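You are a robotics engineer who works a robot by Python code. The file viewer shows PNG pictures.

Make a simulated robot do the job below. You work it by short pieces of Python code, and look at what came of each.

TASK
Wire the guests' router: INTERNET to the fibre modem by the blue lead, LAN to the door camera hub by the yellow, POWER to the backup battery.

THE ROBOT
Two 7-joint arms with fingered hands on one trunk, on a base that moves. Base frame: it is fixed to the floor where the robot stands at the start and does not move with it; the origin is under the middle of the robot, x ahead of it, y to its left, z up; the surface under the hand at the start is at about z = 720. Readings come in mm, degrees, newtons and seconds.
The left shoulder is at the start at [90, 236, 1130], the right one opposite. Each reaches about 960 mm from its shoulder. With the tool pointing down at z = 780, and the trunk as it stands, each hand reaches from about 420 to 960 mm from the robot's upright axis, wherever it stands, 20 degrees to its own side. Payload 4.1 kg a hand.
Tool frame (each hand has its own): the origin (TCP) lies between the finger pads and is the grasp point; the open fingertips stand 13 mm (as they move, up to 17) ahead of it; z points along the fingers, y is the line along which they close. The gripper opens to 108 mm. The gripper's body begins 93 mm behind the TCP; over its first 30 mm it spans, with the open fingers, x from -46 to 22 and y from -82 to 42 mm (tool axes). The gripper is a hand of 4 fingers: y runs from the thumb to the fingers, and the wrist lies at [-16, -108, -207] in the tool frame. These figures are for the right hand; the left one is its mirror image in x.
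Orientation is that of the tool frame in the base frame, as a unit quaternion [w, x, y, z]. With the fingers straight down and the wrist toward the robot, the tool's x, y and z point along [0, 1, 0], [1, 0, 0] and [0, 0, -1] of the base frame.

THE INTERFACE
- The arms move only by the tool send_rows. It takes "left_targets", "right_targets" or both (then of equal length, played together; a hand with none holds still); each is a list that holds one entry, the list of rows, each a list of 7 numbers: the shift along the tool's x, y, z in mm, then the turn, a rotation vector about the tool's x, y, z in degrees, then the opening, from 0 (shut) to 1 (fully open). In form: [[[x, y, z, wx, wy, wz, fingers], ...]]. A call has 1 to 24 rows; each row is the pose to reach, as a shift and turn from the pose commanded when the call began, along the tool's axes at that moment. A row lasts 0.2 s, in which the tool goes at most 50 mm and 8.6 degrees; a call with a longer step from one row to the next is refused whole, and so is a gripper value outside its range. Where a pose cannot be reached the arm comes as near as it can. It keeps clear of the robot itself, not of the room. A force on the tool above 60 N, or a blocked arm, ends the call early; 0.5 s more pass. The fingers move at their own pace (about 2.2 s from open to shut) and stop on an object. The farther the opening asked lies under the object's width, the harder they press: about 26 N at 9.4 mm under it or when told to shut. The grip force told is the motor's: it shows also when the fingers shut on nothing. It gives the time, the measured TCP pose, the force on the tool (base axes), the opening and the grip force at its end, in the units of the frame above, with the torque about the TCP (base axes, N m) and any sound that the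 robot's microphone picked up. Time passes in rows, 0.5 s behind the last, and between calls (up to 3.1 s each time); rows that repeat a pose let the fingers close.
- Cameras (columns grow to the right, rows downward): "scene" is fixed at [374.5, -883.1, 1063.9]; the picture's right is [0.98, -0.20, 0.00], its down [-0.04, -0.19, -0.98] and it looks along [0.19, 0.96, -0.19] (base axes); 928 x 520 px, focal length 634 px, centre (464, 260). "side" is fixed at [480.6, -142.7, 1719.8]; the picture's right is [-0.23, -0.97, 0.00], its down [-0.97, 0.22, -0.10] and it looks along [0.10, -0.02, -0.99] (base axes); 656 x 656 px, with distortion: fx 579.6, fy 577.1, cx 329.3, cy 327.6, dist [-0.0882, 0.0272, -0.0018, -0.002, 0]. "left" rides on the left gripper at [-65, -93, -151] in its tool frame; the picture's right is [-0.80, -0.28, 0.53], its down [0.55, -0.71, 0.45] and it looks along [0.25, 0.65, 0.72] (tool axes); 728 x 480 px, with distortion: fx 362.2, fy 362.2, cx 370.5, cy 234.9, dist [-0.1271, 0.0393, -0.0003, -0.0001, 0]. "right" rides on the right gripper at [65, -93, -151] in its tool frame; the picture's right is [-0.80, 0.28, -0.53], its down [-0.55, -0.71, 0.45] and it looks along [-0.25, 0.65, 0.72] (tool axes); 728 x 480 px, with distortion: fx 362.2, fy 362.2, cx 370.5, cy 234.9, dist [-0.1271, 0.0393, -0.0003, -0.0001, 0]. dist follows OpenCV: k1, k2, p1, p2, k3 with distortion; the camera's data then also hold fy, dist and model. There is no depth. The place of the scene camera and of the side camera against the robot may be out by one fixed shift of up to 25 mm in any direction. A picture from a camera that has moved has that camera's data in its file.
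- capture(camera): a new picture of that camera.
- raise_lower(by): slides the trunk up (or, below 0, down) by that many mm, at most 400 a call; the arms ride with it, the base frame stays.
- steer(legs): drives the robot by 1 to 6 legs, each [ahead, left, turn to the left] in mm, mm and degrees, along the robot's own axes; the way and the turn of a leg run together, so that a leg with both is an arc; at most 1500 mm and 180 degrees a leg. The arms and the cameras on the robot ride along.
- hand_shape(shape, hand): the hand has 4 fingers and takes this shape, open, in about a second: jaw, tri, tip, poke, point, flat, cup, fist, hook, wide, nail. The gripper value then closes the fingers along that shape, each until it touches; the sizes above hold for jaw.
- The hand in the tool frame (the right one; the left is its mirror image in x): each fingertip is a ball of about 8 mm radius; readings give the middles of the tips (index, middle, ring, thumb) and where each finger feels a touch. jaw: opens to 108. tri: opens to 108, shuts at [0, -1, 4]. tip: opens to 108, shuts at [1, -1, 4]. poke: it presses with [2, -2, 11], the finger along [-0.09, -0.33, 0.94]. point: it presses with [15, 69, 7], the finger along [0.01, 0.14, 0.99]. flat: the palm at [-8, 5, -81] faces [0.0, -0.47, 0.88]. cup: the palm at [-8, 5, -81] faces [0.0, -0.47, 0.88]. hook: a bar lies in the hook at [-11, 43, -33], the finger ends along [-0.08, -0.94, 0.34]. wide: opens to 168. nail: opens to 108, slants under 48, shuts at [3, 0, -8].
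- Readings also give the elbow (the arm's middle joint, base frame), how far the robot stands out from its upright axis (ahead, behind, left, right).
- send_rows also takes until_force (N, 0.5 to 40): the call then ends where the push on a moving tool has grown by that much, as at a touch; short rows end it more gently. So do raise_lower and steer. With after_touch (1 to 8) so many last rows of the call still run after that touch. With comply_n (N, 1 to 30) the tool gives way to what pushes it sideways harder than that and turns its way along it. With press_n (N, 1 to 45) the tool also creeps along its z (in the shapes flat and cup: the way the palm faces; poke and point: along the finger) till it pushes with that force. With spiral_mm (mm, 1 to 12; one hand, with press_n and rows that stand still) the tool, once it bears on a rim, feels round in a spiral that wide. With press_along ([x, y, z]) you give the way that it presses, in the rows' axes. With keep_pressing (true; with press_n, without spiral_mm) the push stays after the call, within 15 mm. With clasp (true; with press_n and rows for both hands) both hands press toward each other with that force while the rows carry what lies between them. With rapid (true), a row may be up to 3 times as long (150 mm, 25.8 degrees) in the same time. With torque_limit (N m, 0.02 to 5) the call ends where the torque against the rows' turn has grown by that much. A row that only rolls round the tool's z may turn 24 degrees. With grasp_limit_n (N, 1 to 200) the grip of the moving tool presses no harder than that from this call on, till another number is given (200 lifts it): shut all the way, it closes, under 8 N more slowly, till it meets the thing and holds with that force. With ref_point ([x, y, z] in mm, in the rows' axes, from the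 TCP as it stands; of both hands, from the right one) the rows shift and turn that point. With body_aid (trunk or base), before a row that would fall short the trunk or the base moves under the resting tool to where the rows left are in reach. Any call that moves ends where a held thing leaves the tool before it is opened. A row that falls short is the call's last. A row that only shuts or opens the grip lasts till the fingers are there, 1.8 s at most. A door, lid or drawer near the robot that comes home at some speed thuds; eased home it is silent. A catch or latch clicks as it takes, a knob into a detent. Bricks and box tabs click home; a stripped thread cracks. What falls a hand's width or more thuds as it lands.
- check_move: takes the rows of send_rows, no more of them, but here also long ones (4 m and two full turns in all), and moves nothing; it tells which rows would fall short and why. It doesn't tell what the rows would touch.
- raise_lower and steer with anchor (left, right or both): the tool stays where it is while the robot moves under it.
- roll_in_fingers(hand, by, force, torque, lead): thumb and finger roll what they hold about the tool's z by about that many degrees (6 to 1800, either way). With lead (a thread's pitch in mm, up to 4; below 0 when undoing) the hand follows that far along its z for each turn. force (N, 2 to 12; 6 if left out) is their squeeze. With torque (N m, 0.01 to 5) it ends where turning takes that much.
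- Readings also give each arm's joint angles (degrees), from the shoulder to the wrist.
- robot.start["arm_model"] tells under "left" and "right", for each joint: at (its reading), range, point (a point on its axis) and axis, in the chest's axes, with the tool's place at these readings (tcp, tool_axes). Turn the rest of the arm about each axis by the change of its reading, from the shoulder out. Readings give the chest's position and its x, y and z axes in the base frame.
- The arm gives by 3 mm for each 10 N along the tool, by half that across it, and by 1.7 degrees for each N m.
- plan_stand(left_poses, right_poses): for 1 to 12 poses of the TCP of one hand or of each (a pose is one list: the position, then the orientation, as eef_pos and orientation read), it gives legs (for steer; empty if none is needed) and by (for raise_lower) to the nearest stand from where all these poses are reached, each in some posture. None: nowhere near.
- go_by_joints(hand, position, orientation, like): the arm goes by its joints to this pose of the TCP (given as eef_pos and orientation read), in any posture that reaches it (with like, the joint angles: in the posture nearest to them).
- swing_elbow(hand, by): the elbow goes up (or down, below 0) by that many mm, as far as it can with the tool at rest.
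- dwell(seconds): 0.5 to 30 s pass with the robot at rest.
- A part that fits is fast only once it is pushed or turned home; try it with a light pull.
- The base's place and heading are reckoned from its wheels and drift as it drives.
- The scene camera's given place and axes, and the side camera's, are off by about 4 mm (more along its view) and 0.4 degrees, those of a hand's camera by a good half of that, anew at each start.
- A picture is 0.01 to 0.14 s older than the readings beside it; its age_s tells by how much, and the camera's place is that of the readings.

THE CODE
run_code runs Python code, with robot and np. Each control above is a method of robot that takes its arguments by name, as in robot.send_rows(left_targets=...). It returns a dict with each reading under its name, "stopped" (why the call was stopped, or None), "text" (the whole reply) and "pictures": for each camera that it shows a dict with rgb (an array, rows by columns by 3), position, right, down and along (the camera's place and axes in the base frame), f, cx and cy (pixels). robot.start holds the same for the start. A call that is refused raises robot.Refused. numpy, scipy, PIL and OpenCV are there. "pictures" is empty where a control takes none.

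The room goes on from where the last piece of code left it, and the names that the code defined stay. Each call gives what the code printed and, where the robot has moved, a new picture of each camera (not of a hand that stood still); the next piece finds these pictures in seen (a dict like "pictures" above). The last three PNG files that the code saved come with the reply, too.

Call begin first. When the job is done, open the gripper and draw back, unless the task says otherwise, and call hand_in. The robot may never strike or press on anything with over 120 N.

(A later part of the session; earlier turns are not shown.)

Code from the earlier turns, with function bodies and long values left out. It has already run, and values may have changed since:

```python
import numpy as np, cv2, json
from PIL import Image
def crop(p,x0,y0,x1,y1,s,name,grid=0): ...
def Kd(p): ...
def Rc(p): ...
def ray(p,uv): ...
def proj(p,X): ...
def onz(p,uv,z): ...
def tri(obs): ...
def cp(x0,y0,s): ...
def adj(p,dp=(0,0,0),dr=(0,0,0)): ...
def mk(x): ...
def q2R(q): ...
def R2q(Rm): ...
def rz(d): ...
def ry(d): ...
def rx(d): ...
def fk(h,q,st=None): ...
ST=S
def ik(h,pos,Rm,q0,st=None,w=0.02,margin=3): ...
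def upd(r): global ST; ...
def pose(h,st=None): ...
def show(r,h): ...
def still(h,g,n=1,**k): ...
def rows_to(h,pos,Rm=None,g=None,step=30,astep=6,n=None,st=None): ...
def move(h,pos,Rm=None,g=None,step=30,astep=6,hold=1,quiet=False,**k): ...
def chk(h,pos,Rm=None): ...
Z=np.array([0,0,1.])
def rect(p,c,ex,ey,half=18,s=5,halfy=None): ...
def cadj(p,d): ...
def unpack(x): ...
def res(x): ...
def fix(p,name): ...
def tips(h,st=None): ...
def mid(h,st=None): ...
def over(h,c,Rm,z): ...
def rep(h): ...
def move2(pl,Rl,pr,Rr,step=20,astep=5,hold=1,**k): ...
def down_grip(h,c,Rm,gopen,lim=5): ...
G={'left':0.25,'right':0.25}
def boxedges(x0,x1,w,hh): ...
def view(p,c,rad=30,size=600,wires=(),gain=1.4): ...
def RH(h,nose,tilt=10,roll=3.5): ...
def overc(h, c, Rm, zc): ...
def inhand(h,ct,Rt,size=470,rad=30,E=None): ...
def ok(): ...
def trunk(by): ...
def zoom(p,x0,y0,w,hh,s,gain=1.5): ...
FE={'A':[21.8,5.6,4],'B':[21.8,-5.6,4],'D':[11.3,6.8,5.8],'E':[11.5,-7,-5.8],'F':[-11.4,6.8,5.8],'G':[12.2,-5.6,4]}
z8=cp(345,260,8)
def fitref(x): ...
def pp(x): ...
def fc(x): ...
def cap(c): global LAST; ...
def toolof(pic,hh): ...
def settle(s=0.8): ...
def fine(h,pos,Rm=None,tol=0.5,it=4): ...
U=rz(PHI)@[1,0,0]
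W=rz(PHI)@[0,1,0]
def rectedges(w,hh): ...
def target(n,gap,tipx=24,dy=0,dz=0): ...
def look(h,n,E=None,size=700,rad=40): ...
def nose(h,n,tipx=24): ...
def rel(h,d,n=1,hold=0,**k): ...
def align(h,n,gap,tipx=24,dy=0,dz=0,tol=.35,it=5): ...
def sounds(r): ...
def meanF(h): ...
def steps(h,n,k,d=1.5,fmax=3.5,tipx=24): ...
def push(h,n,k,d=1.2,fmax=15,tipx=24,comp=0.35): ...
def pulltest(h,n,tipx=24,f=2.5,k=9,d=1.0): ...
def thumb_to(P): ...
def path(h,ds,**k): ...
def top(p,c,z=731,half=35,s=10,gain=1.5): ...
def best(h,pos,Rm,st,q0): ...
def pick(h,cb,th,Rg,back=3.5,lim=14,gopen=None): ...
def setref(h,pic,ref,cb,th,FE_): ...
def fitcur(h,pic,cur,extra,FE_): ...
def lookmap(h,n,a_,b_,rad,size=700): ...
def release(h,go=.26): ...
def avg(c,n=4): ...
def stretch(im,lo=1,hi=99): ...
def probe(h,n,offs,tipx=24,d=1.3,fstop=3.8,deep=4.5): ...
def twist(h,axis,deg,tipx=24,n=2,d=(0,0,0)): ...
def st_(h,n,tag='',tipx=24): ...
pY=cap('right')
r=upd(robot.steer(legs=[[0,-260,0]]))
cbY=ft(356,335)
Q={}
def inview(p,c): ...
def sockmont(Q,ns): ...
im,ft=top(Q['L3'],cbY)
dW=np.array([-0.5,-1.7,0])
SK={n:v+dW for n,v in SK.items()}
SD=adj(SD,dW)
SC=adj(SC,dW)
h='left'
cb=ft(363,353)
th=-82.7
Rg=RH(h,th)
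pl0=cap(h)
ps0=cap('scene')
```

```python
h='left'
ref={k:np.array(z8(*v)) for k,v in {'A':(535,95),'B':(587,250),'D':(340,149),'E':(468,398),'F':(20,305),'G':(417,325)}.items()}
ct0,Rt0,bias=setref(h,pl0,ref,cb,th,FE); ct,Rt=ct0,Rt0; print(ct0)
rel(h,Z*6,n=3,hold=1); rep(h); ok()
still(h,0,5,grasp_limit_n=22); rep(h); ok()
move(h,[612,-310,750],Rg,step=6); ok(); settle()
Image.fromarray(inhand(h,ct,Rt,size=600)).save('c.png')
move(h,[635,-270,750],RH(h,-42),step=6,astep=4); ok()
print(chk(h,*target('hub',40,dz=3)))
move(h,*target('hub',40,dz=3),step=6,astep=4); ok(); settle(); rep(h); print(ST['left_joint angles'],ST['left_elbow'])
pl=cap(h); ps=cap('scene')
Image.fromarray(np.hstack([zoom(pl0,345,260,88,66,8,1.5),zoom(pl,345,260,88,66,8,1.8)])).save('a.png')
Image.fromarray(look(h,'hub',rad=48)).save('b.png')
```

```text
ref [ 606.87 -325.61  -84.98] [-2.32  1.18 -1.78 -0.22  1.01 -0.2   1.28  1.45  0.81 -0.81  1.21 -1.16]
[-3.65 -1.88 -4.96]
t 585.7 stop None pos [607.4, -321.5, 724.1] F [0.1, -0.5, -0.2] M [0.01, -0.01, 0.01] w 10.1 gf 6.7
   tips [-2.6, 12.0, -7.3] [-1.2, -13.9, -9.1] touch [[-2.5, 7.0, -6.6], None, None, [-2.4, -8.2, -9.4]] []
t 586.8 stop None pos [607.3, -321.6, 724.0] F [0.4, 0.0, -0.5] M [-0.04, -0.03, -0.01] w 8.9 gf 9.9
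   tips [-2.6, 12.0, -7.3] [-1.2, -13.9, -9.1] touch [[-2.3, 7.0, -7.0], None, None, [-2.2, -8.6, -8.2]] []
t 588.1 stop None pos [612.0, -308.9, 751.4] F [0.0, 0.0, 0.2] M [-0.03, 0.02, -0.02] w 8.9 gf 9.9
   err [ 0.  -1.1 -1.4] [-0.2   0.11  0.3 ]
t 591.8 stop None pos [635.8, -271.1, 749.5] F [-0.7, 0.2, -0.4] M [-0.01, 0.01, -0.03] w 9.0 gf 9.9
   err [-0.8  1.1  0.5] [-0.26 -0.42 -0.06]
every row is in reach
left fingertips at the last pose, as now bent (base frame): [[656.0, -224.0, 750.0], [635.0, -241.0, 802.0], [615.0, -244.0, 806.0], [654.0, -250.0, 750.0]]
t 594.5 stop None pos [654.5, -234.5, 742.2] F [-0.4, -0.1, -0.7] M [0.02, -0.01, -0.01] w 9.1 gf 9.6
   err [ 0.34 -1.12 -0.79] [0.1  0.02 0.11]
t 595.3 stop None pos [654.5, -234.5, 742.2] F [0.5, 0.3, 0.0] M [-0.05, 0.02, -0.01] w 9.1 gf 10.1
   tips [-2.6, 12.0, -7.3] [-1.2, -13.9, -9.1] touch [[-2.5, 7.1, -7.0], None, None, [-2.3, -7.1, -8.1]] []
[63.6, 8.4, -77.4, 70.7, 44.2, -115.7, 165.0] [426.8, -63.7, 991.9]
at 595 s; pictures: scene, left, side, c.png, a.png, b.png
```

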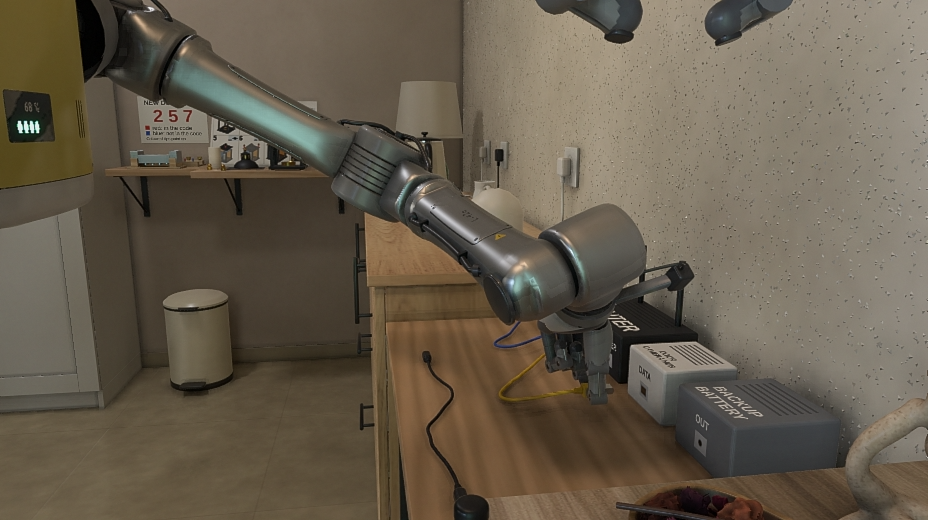

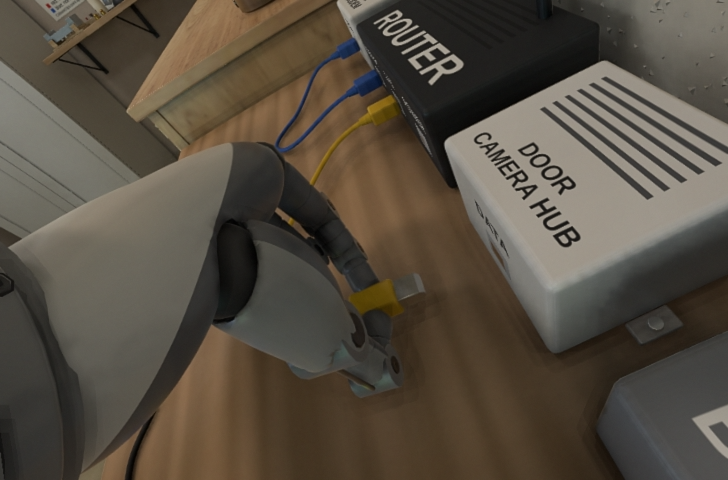

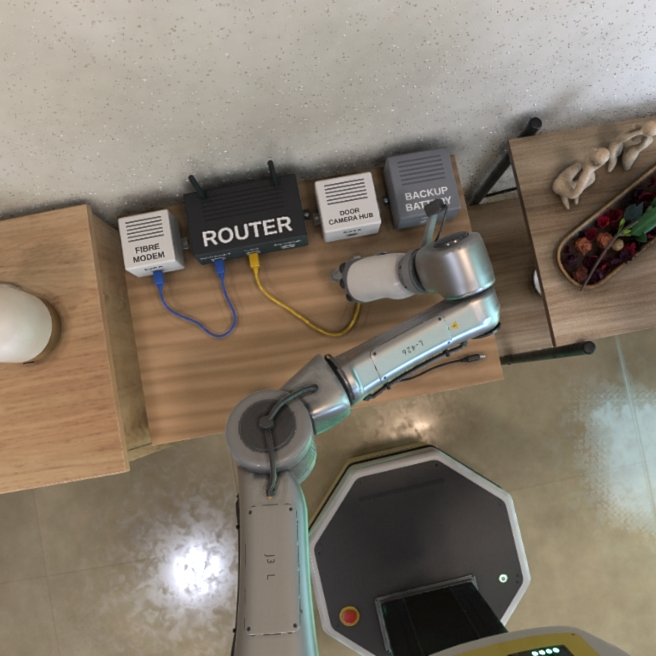

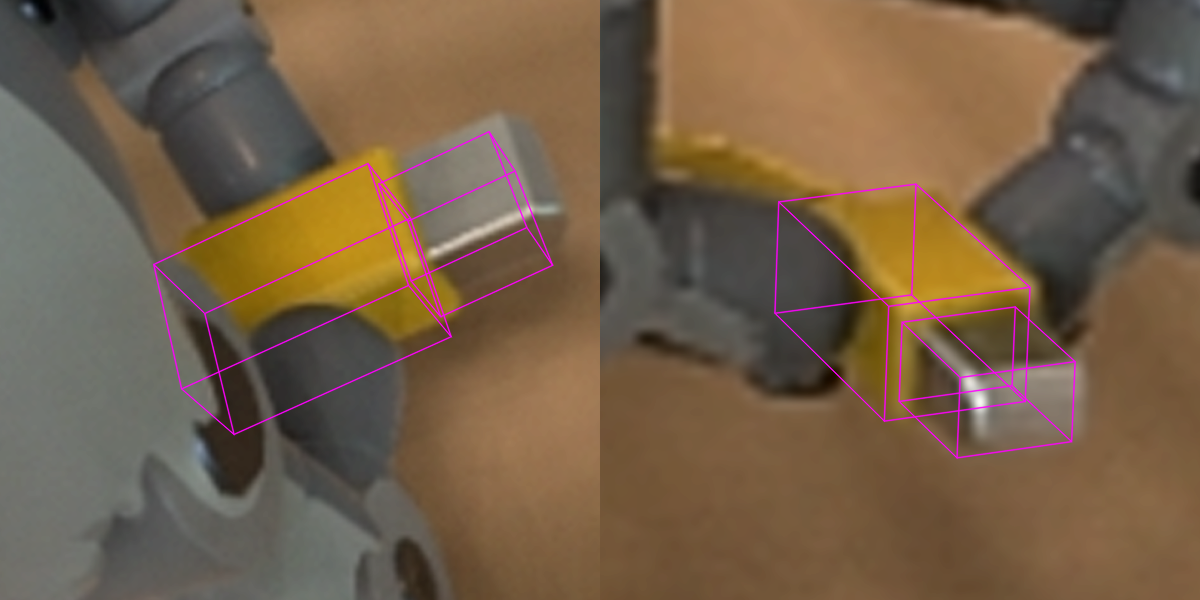

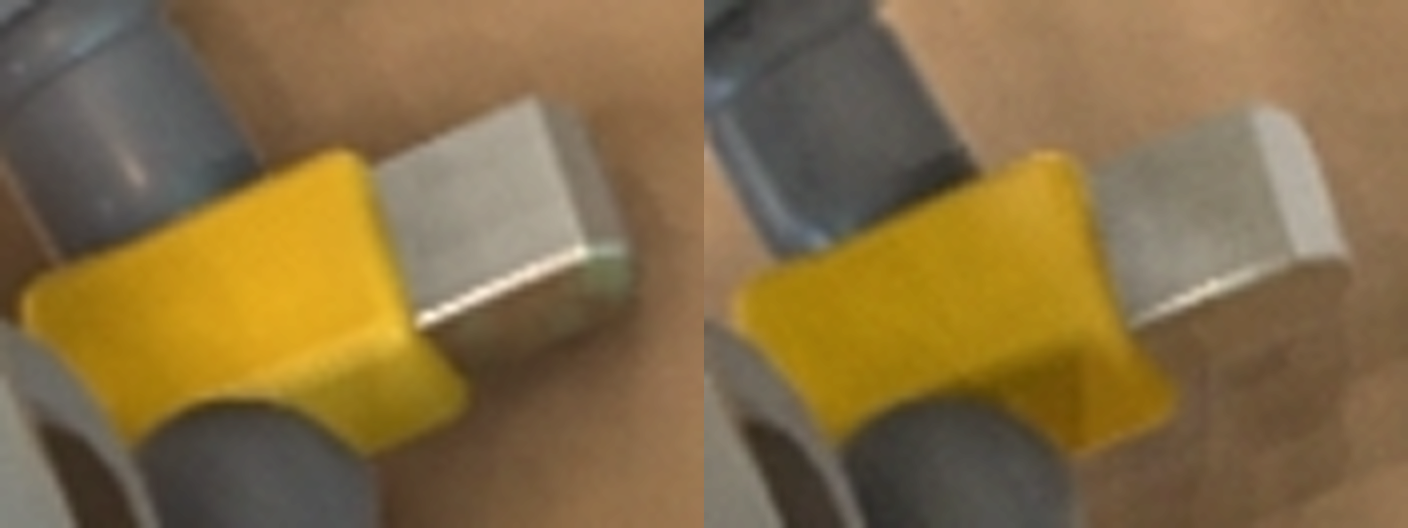

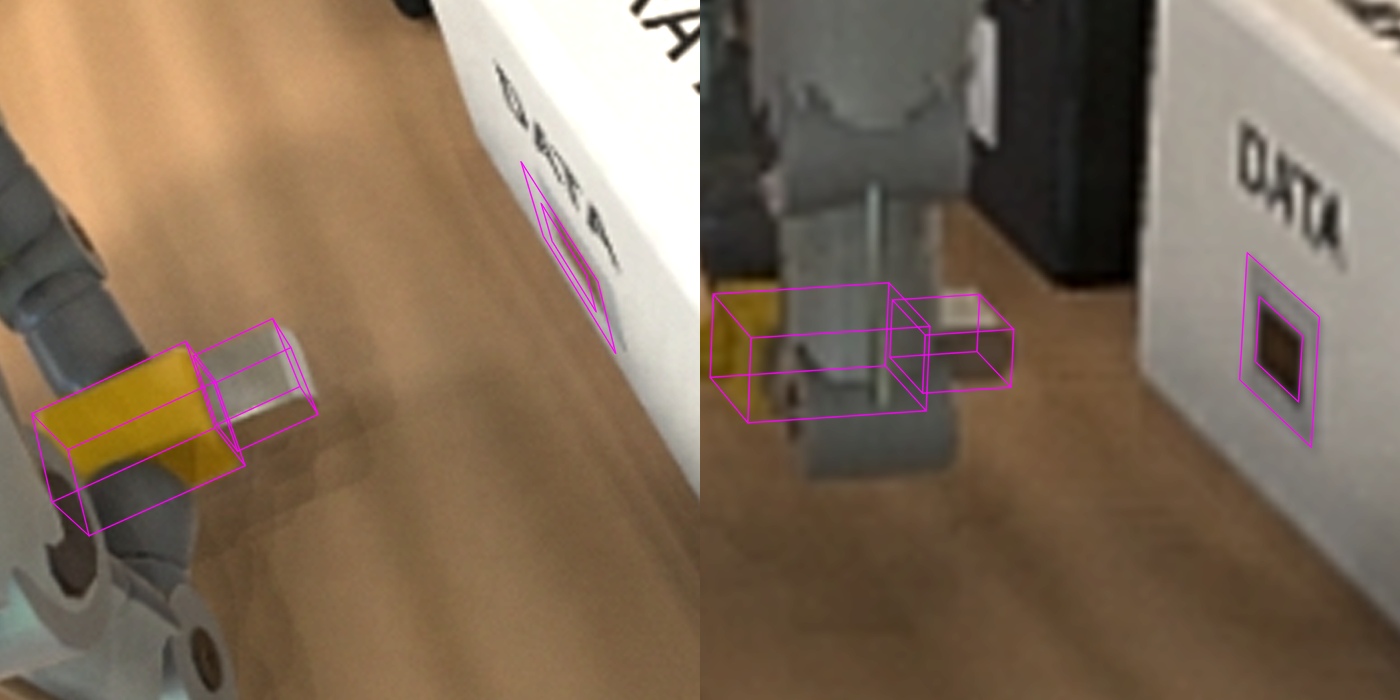

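```python
h='left'
fa,fb=lookmap(h,'hub',pl,ps,48)
cur={k:np.array(z8(*v)) for k,v in {'A':(548,103),'B':(590,262),'D':(342,151),'E':(472,402),'F':(28,300),'G':(427,327)}.items()}
ct,Rt=fitcur(h,pl,cur,[(ps,[18,0,0],fb(254,340),[1.5,.3]),(ps,[-11.5,7,5.6],fb(16,284),[3,.5])],FE); print(ct,nose(h,'hub'))
still(h,0,4,grasp_limit_n=30); rep(h); settle(.5)
move(h,*target('hub',4.5,dz=-.5,dy=-1.0),step=3,astep=1,hold=1); ok(); settle(); print(nose(h,'hub'))
Image.fromarray(look(h,'hub',rad=35)).save('b.png')
rel(h,U*1.5,n=1)
print(probe(h,'hub',[(0,0)]))
Image.fromarray(look(h,'hub',rad=35)).save('a.png')
```

```text
fit [ 0.44 -0.49  0.6   0.65 -0.17 -1.67] [-0.94 -1.14  1.4  -0.89  2.26 -0.19  0.06  0.37 -1.23 -0.21 -1.91  1.53  0.24  0.41  0.24  1.63  0.37 -0.41  0.5   0.26 -0.03 -0.42]
[-4.17 -2.35 -5.5 ] (array([-39.96,  -0.13,   4.47]), array([ 0.55, -0.19, -1.78]))
t 596.2 stop None pos [654.5, -234.5, 742.2] F [-0.6, -0.3, -0.4] M [-0.02, -0.01, 0.01] w 9.0 gf 11.4
   tips [-2.5, 12.0, -7.0] [-1.2, -13.9, -9.1] touch [[-2.1, 7.0, -6.5], None, None, [-0.5, -8.2, -7.7]] []
t 600.0 stop None pos [690.3, -237.2, 737.6] F [-0.6, -0.2, -0.6] M [0.0, 0.02, 0.02] w 8.9 gf 12.2
   err [-0.56 -0.55 -0.31] [0.16 0.39 0.24]
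(array([-4.02, -0.53, -0.  ]), array([-0.15, -0.39, -0.24]))
[0. 0.] [-2.17 -0.73  0.05] F [ 0.12  0.07 -0.53] gf 11.0 None []
[0. 0.] [-1.57 -0.7  -1.75] F [-0.08  0.24  0.21] gf 10.9 None []
[0. 0.] [ 1.02 -2.8  -0.95] F [ 0.06 -0.27  0.03] gf 12.0 None []
[0. 0.] [ 2.85 -1.02 -2.55] F [-1.98  0.03  0.16] gf 11.3 None []
[0. 0.] [ 4.47 -1.55 -2.65] F [-2.81  0.6  -0.14] gf 25.7 None []
[0. 0.] [ 3.62 -0.39 -0.65] F [-4.12  0.46 -0.64] gf 26.1 None []
[0. 0.] [ 3.93 -0.47 -1.05] F [-5.15  0.68 -0.68] gf 25.5 None []
[0. 0.] [ 7.71 -2.42 -2.25] F [-5.17  0.59  0.63] gf 26.0 None []
True
at 616 s; pictures: scene, left, side, b.png, a.png
```

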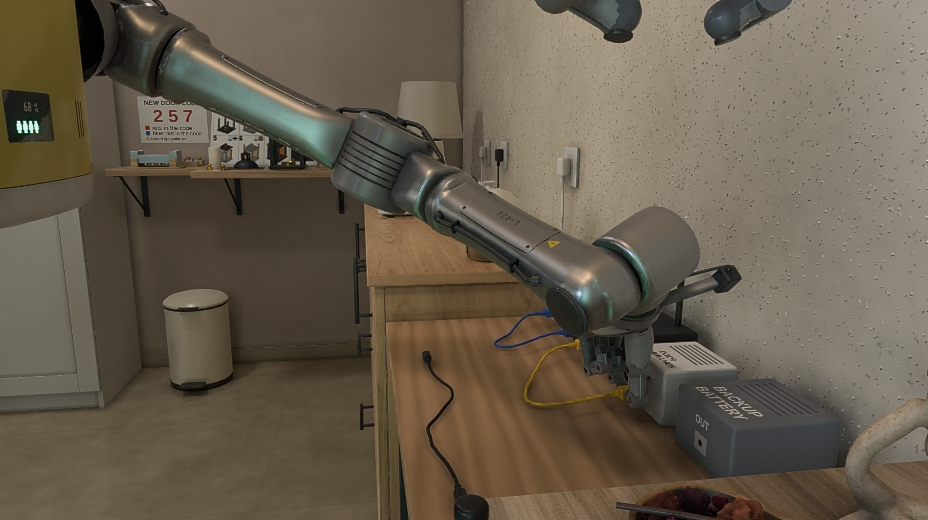

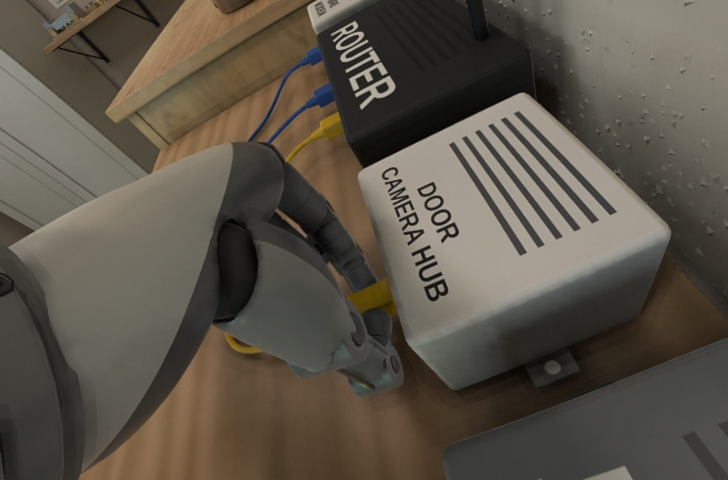

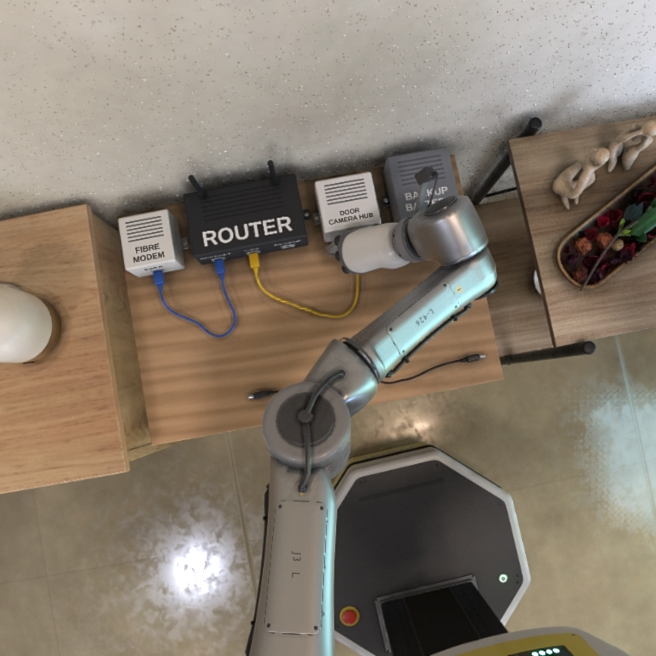

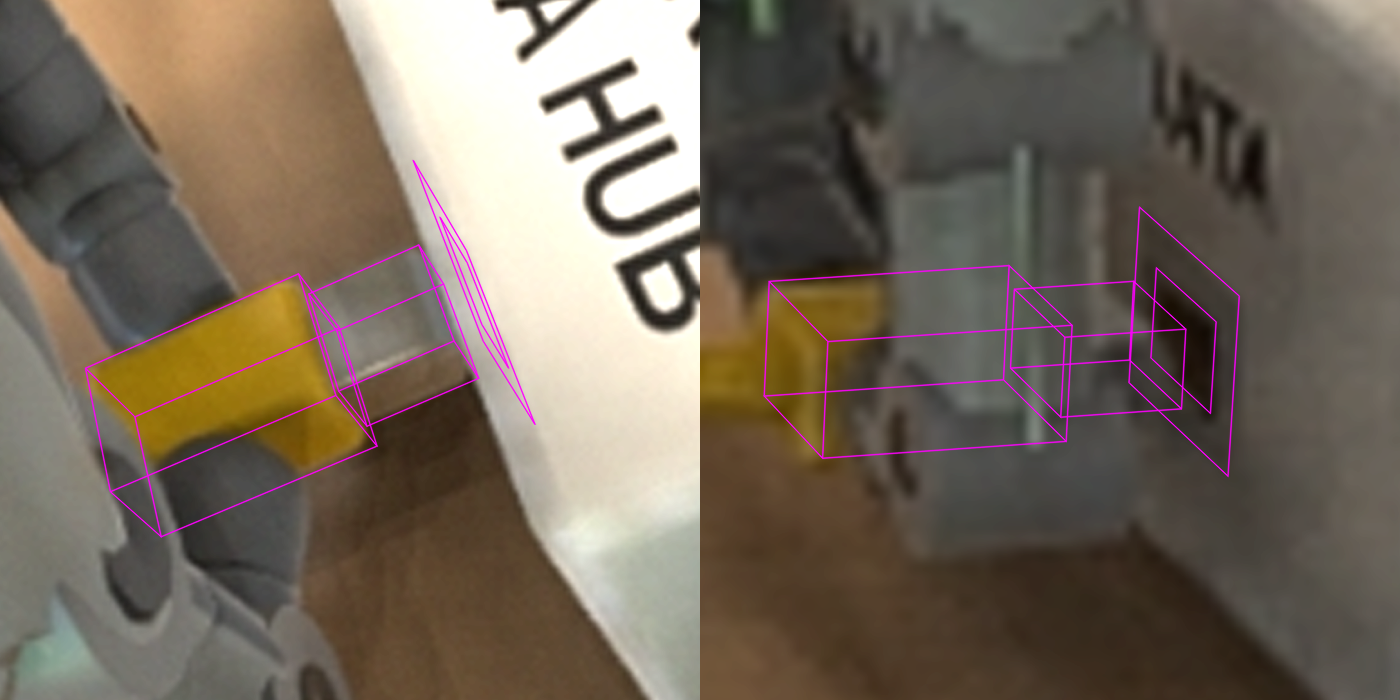

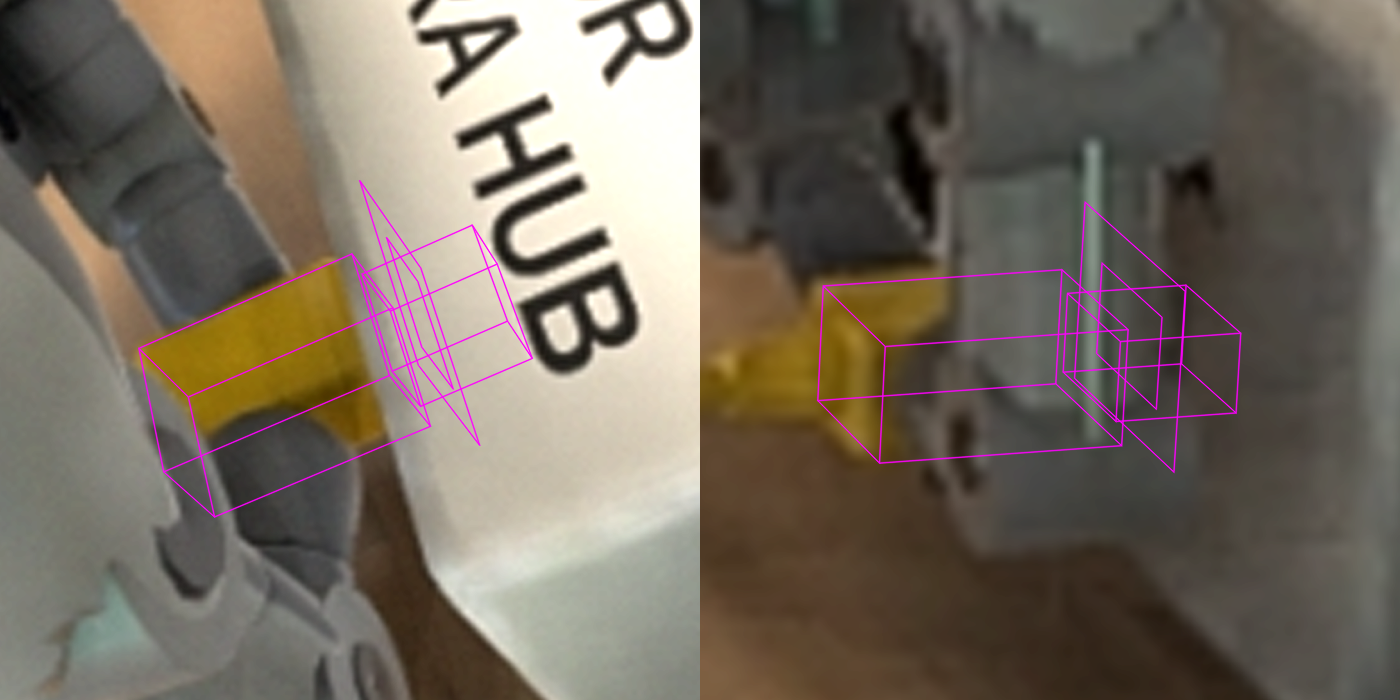

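```python
h='left'
push(h,'hub',12,d=1.3,fmax=18)
print(ST.get('left_touch'))
Image.fromarray(look(h,'hub',rad=35)).save('a.png')
```

```text
[ 7.25 -1.19 -1.05] [-0.18 -0.29  0.11] F [-7.22  0.06  0.62] w 9.2 gf 25.9 None []
[ 7.39 -1.83 -2.05] [-0.19 -0.29  0.22] F [-9.09  0.29  0.48] w 9.2 gf 26.1 None []
[ 8.19 -1.9   0.25] [-0.19 -0.29  0.22] F [-11.14   0.04   0.42] w 9.2 gf 26.2 None []
[ 9.38 -1.75 -1.65] [-0.19 -0.29  0.22] F [-12.97   0.04   1.35] w 9.5 gf 26.2 None []
[11.27 -1.47 -0.85] [-0.19 -0.29  0.22] F [-8.39  0.09  0.36] w 9.3 gf 26.1 None ['heard: snap']
[[-1.8, 6.8, -7.3], None, None, [-0.9, -8.1, -8.4]]
at 625 s; pictures: scene, left, side, a.png
```

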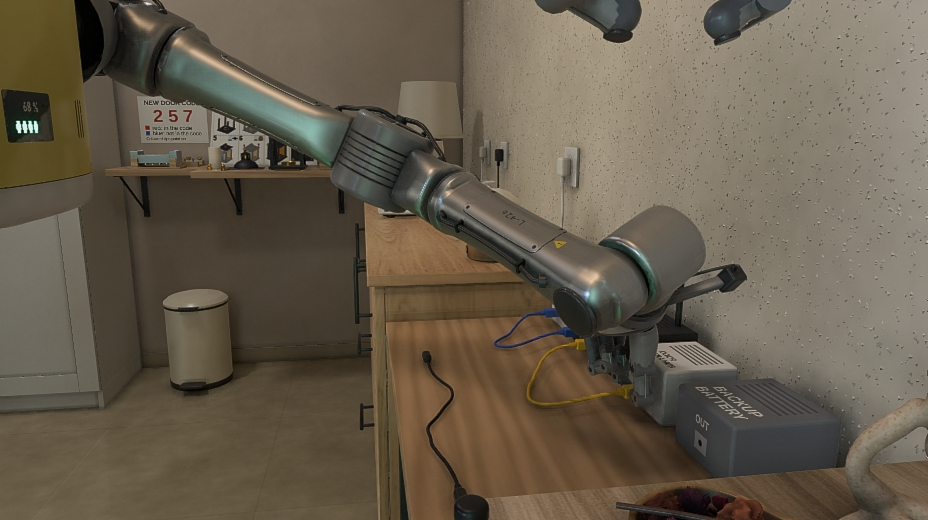

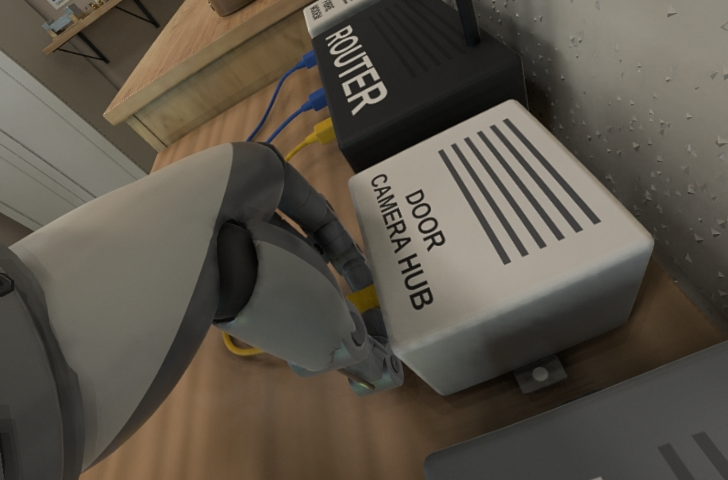

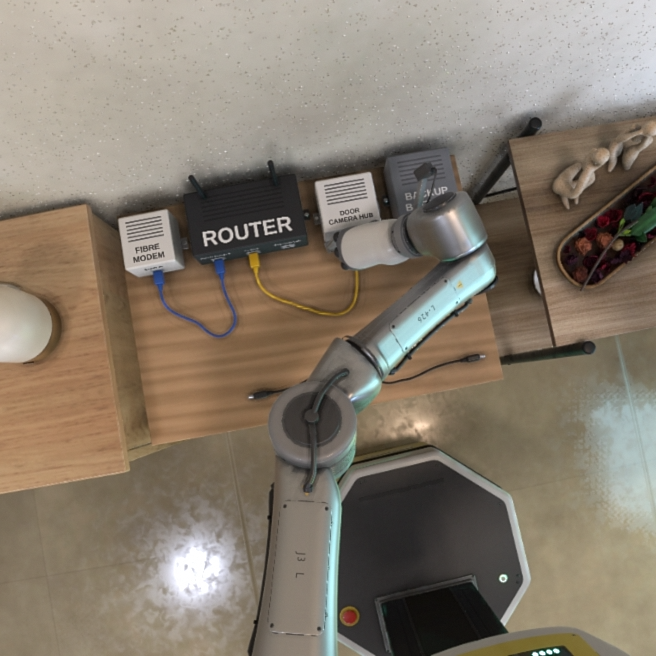

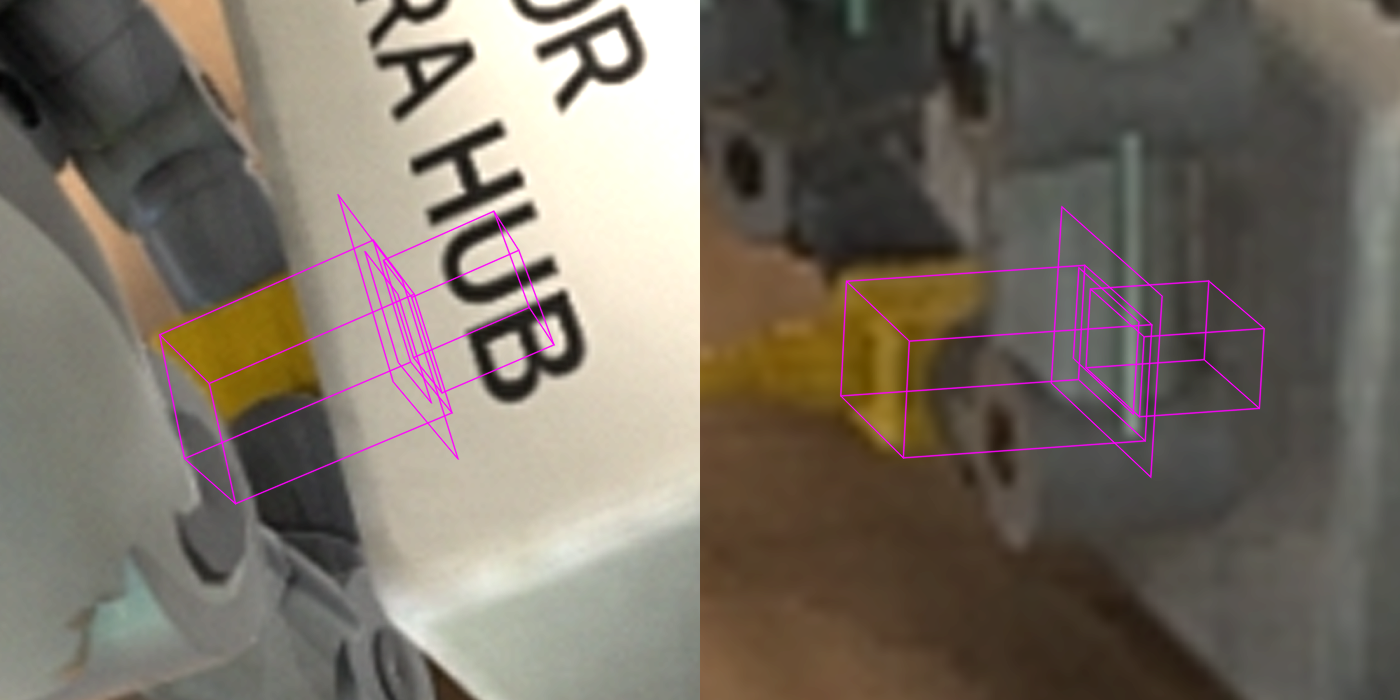

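```python
h='left'
push(h,'hub',2,d=1.0,fmax=12)
held=pulltest(h,'hub',f=2.0,d=.9,k=12); print(held)
if held:
    release(h,go=.24)
    move(h,[600,-290,820],RH(h,-50),step=15); ok()
    move(h,[490,-370,790],RH(h,-90),step=15); ok(); settle()
    print(ST['left_joint angles'],ST['left_elbow'])
    pa=cap(h); im,ft=top(pa,[473,-395],z=725); Image.fromarray(im).save('a.png')
```

```text
[11.85 -0.94 -0.25] [-0.19 -0.29  0.22] F [-8.75  0.7   0.02] w 9.3 gf 26.1 None []
[13.07 -1.39 -0.35] [-0.19 -0.29  0.22] F [-10.47   1.35   1.36] w 9.3 gf 26.1 None []
[13.08 -1.19 -0.2 ] F [-10.17  -0.23   0.12] gf 25.9 None []
[13.06 -1.19 -0.05] F [-6.75  0.21 -0.59] gf 25.6 None []
[12.86 -1.1  -0.05] F [-2.95 -0.76  0.94] gf 26.0 None []
[12.81 -0.    0.15] F [-0.13 -0.32 -0.43] gf 12.2 None []
[12.81 -0.    0.15] F [-0.14  0.19 -0.63] gf 11.5 None []
[12.26 -0.82  0.05] F [ 2.9   1.02 -0.6 ] gf 26.1 None []
True
unloaded [ 0.55  0.   -1.22] []
t 644.3 stop None pos [706.8, -239.2, 738.7] F [-0.2, 0.2, 0.1] M [0.01, 0.02, -0.01] w 25.9 gf 0.0
   tips [-1.8, 21.5, -7.5] [-0.1, -20.7, -8.9] touch None []
t 645.7 stop None pos [701.5, -238.3, 762.6] F [0.4, -0.3, 0.1] M [0.0, 0.0, -0.01] w 25.9 gf 0.0
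   tips [-1.8, 21.5, -7.5] [-0.1, -20.7, -8.9] touch None []
t 649.3 stop None pos [599.7, -290.0, 820.2] F [0.1, 0.0, -0.4] M [0.03, 0.02, -0.01] w 25.3 gf 0.0
   err [ 0.3  0.  -0.2] [-0.12 -0.17  0.09]
t 651.7 stop None pos [489.8, -370.6, 791.3] F [0.4, -0.5, 1.0] M [-0.02, -0.01, -0.01] w 25.3 gf 0.1
   err [ 0.2  0.6 -1.3] [ 0.07 -0.08  0.03]
[78.3, 20.6, -106.1, 119.4, 23.4, -84.5, 135.0] [466.8, -6.7, 1095.4]
at 652 s; pictures: scene, left, side, a.png
```

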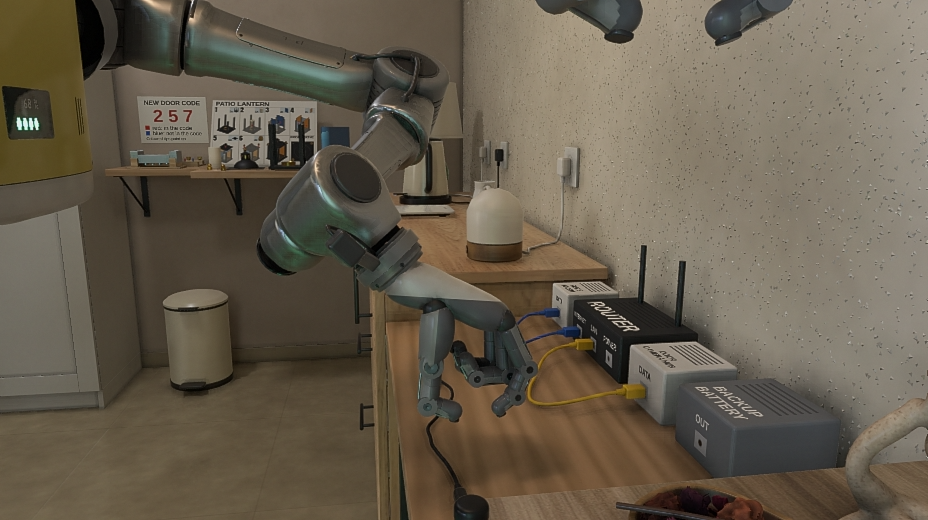

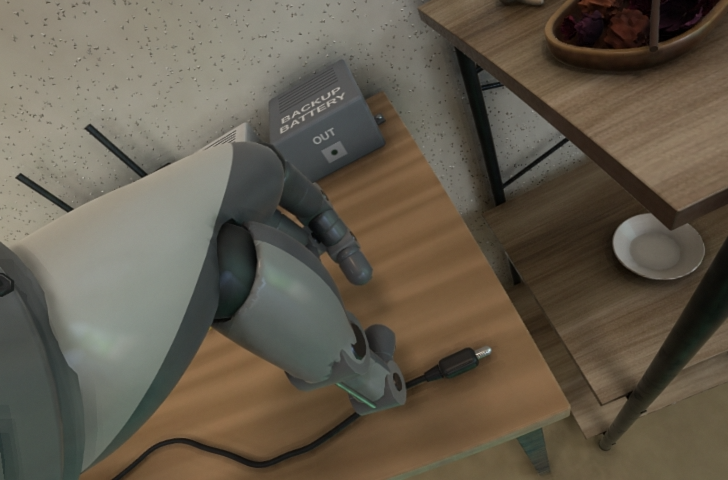

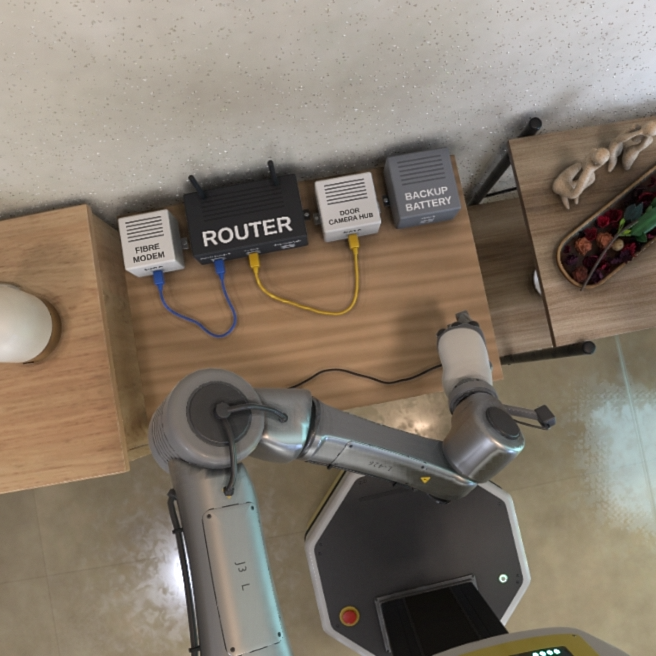

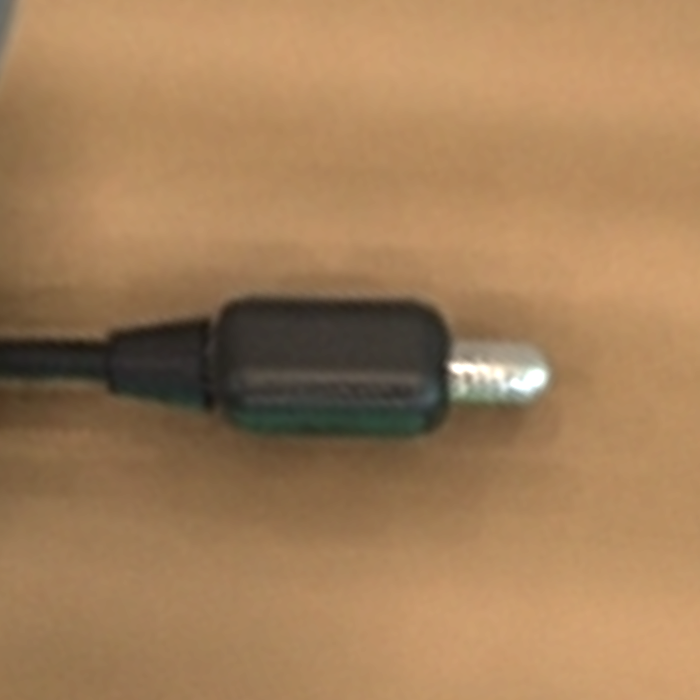

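```python
h='left'
move(h,[540,-200,930],RH(h,-92,0,0),step=25); ok()
move(h,[520,20,1080],RH(h,-92,0,0),step=25); ok()
print(ST['left_elbow'],ST['left_joint angles'],ST['stands out'])
r=upd(robot.steer(legs=[[0,190,0]])); print(r['stopped'],r['robot x, y, heading'])
h='right'; G[h]=.22
move(h,[590,-300,900],RH(h,90),step=25); ok(); print(ST['right_elbow'],ST['right_joint angles'])
upd(robot.swing_elbow(hand=h,by=1060-ST['right_elbow'][2])); print(ST['right_elbow'],ST['right_joint angles'])
Q={}
for i,(pos,n) in enumerate((([620,-390,810],90),([630,-290,800],80),([640,-190,800],65),([560,-150,800],85))):
    move(h,pos,RH(h,n),step=20,quiet=True); ok(); settle(); Q['R%d'%i]=cap(h)
print(ST['right_elbow'],ST['right_joint angles'])
Image.fromarray(sockmont(Q,['pow','bat'])).save('a.png')
```

```text
t 655.0 stop None pos [541.8, -200.9, 930.1] F [0.1, -0.6, -0.9] M [-0.03, -0.01, 0.0] w 25.3 gf 0.0
   err [-1.8  0.9 -0.1] [-0.16  0.    0.27]
t 658.0 stop None pos [518.6, 20.3, 1079.3] F [0.1, -0.8, 0.3] M [0.01, -0.01, -0.01] w 25.3 gf 0.1
   err [ 1.4 -0.3  0.7] [ 0.08 -0.24  0.11]
[183.5, 279.0, 1400.2] [144.7, 88.3, -144.9, 143.5, 63.8, -48.8, 83.9] [581.0, 289.0, 619.0, 682.0]
None [-0.4, -77.7, -0.3]
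t 662.7 stop None pos [588.3, -301.2, 898.8] F [-0.2, -0.1, 0.0] M [-0.02, 0.01, -0.01] w 23.5 gf 0.1
   err [1.7 1.2 1.2] [-0.23  0.08 -0.02]
[297.8, -626.7, 1211.1] [74.6, 77.1, -98.2, 131.2, 26.6, -50.1, 103.1]
[266.6, -630.2, 1071.5] [41.6, 68.0, -53.7, 131.6, 34.9, -67.5, 79.7]
[319.8, -502.9, 940.7] [39.3, 39.8, -66.0, 124.8, 11.2, -86.3, 90.9]
at 674 s; pictures: scene, right, left, side, a.png
```

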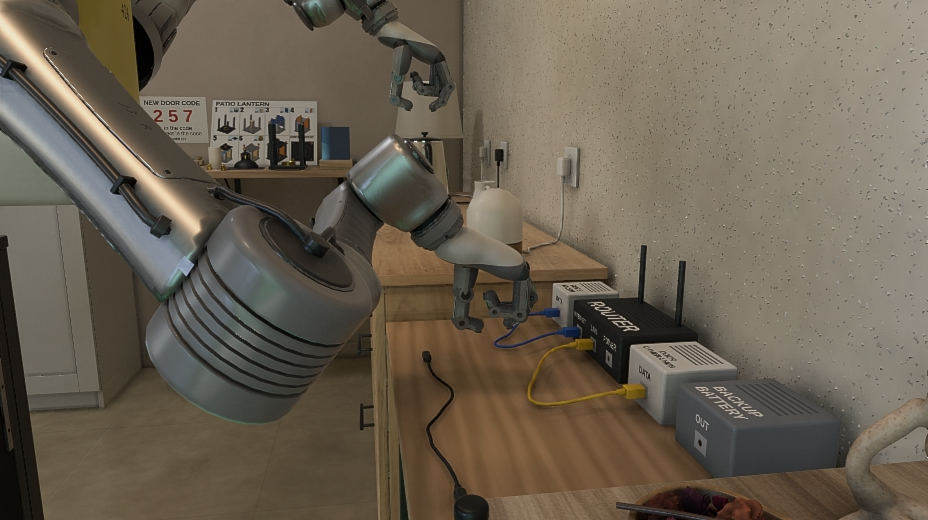

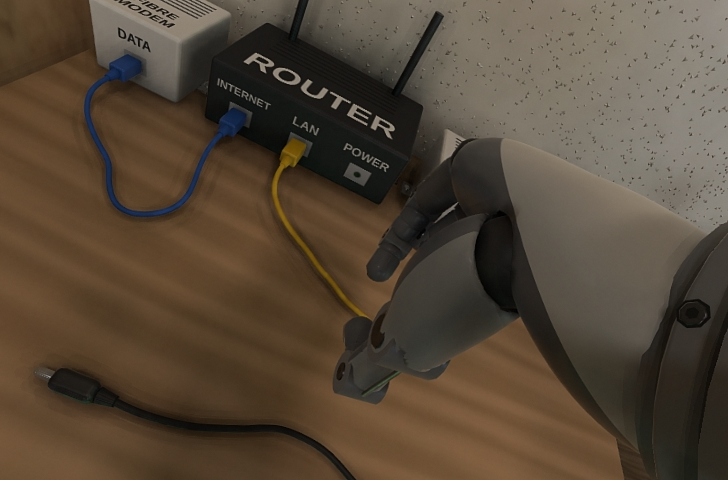

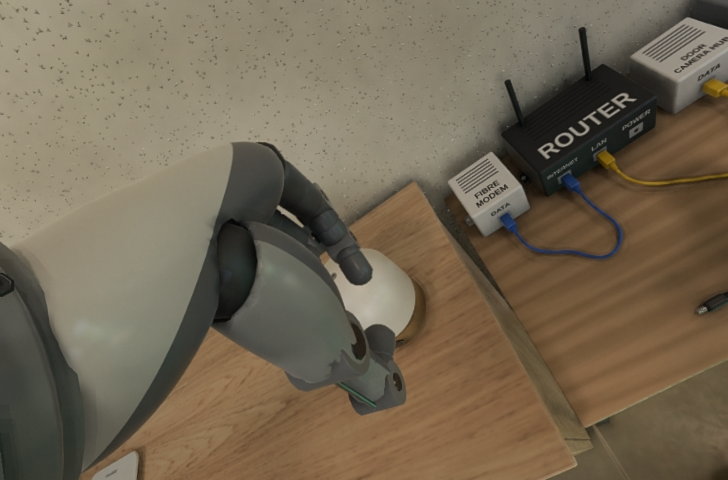

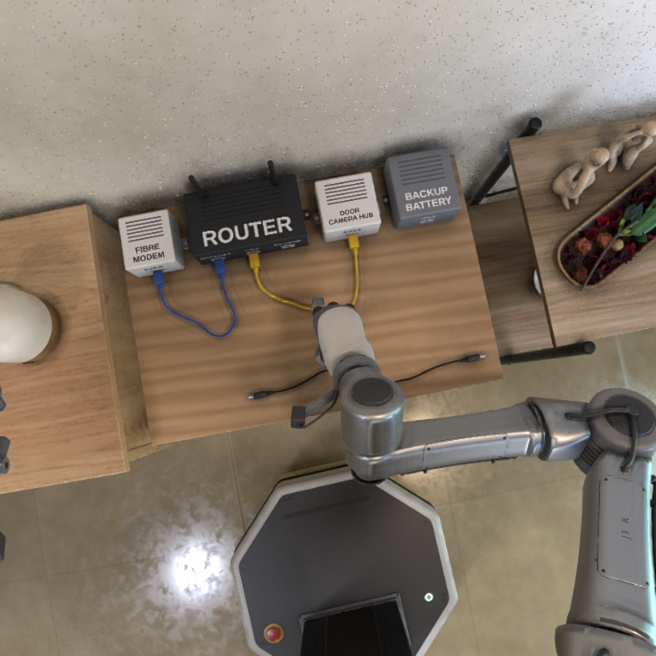

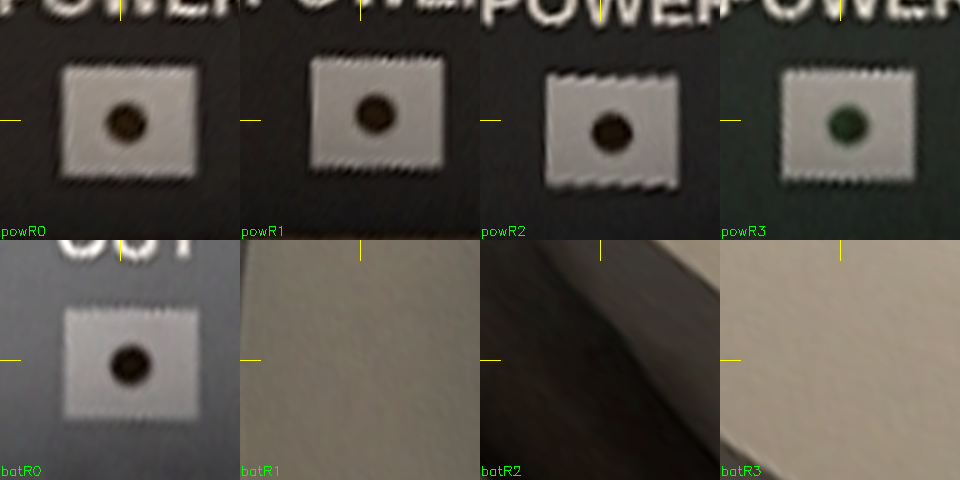

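```python
dW=np.array([-0.5,-1.8,0])
SK={n:v+dW for n,v in SK.items()}
SD=adj(SD,dW); SC=adj(SC,dW)
h='right'
upd(robot.swing_elbow(hand=h,by=50))
move(h,[492,-55,775],RH(h,88),step=15); ok(); settle(); print(ST['right_elbow'],ST['right_joint angles'])
pa=cap(h); im,ft=top(pa,[488,-28],z=725,gain=2.0); Image.fromarray(im).save('a.png')
```

```text
t 677.8 stop None pos [491.6, -53.7, 775.3] F [0.8, -0.4, 0.7] M [-0.02, 0.04, -0.01] w 23.5 gf 0.0
   err [ 0.4 -1.3 -0.3] [ 0.11 -0.04  0.26]
[361.5, -438.4, 927.5] [45.7, 29.8, -82.2, 124.9, 5.7, -93.2, 103.9]
at 679 s; pictures: scene, right, side, a.png
```

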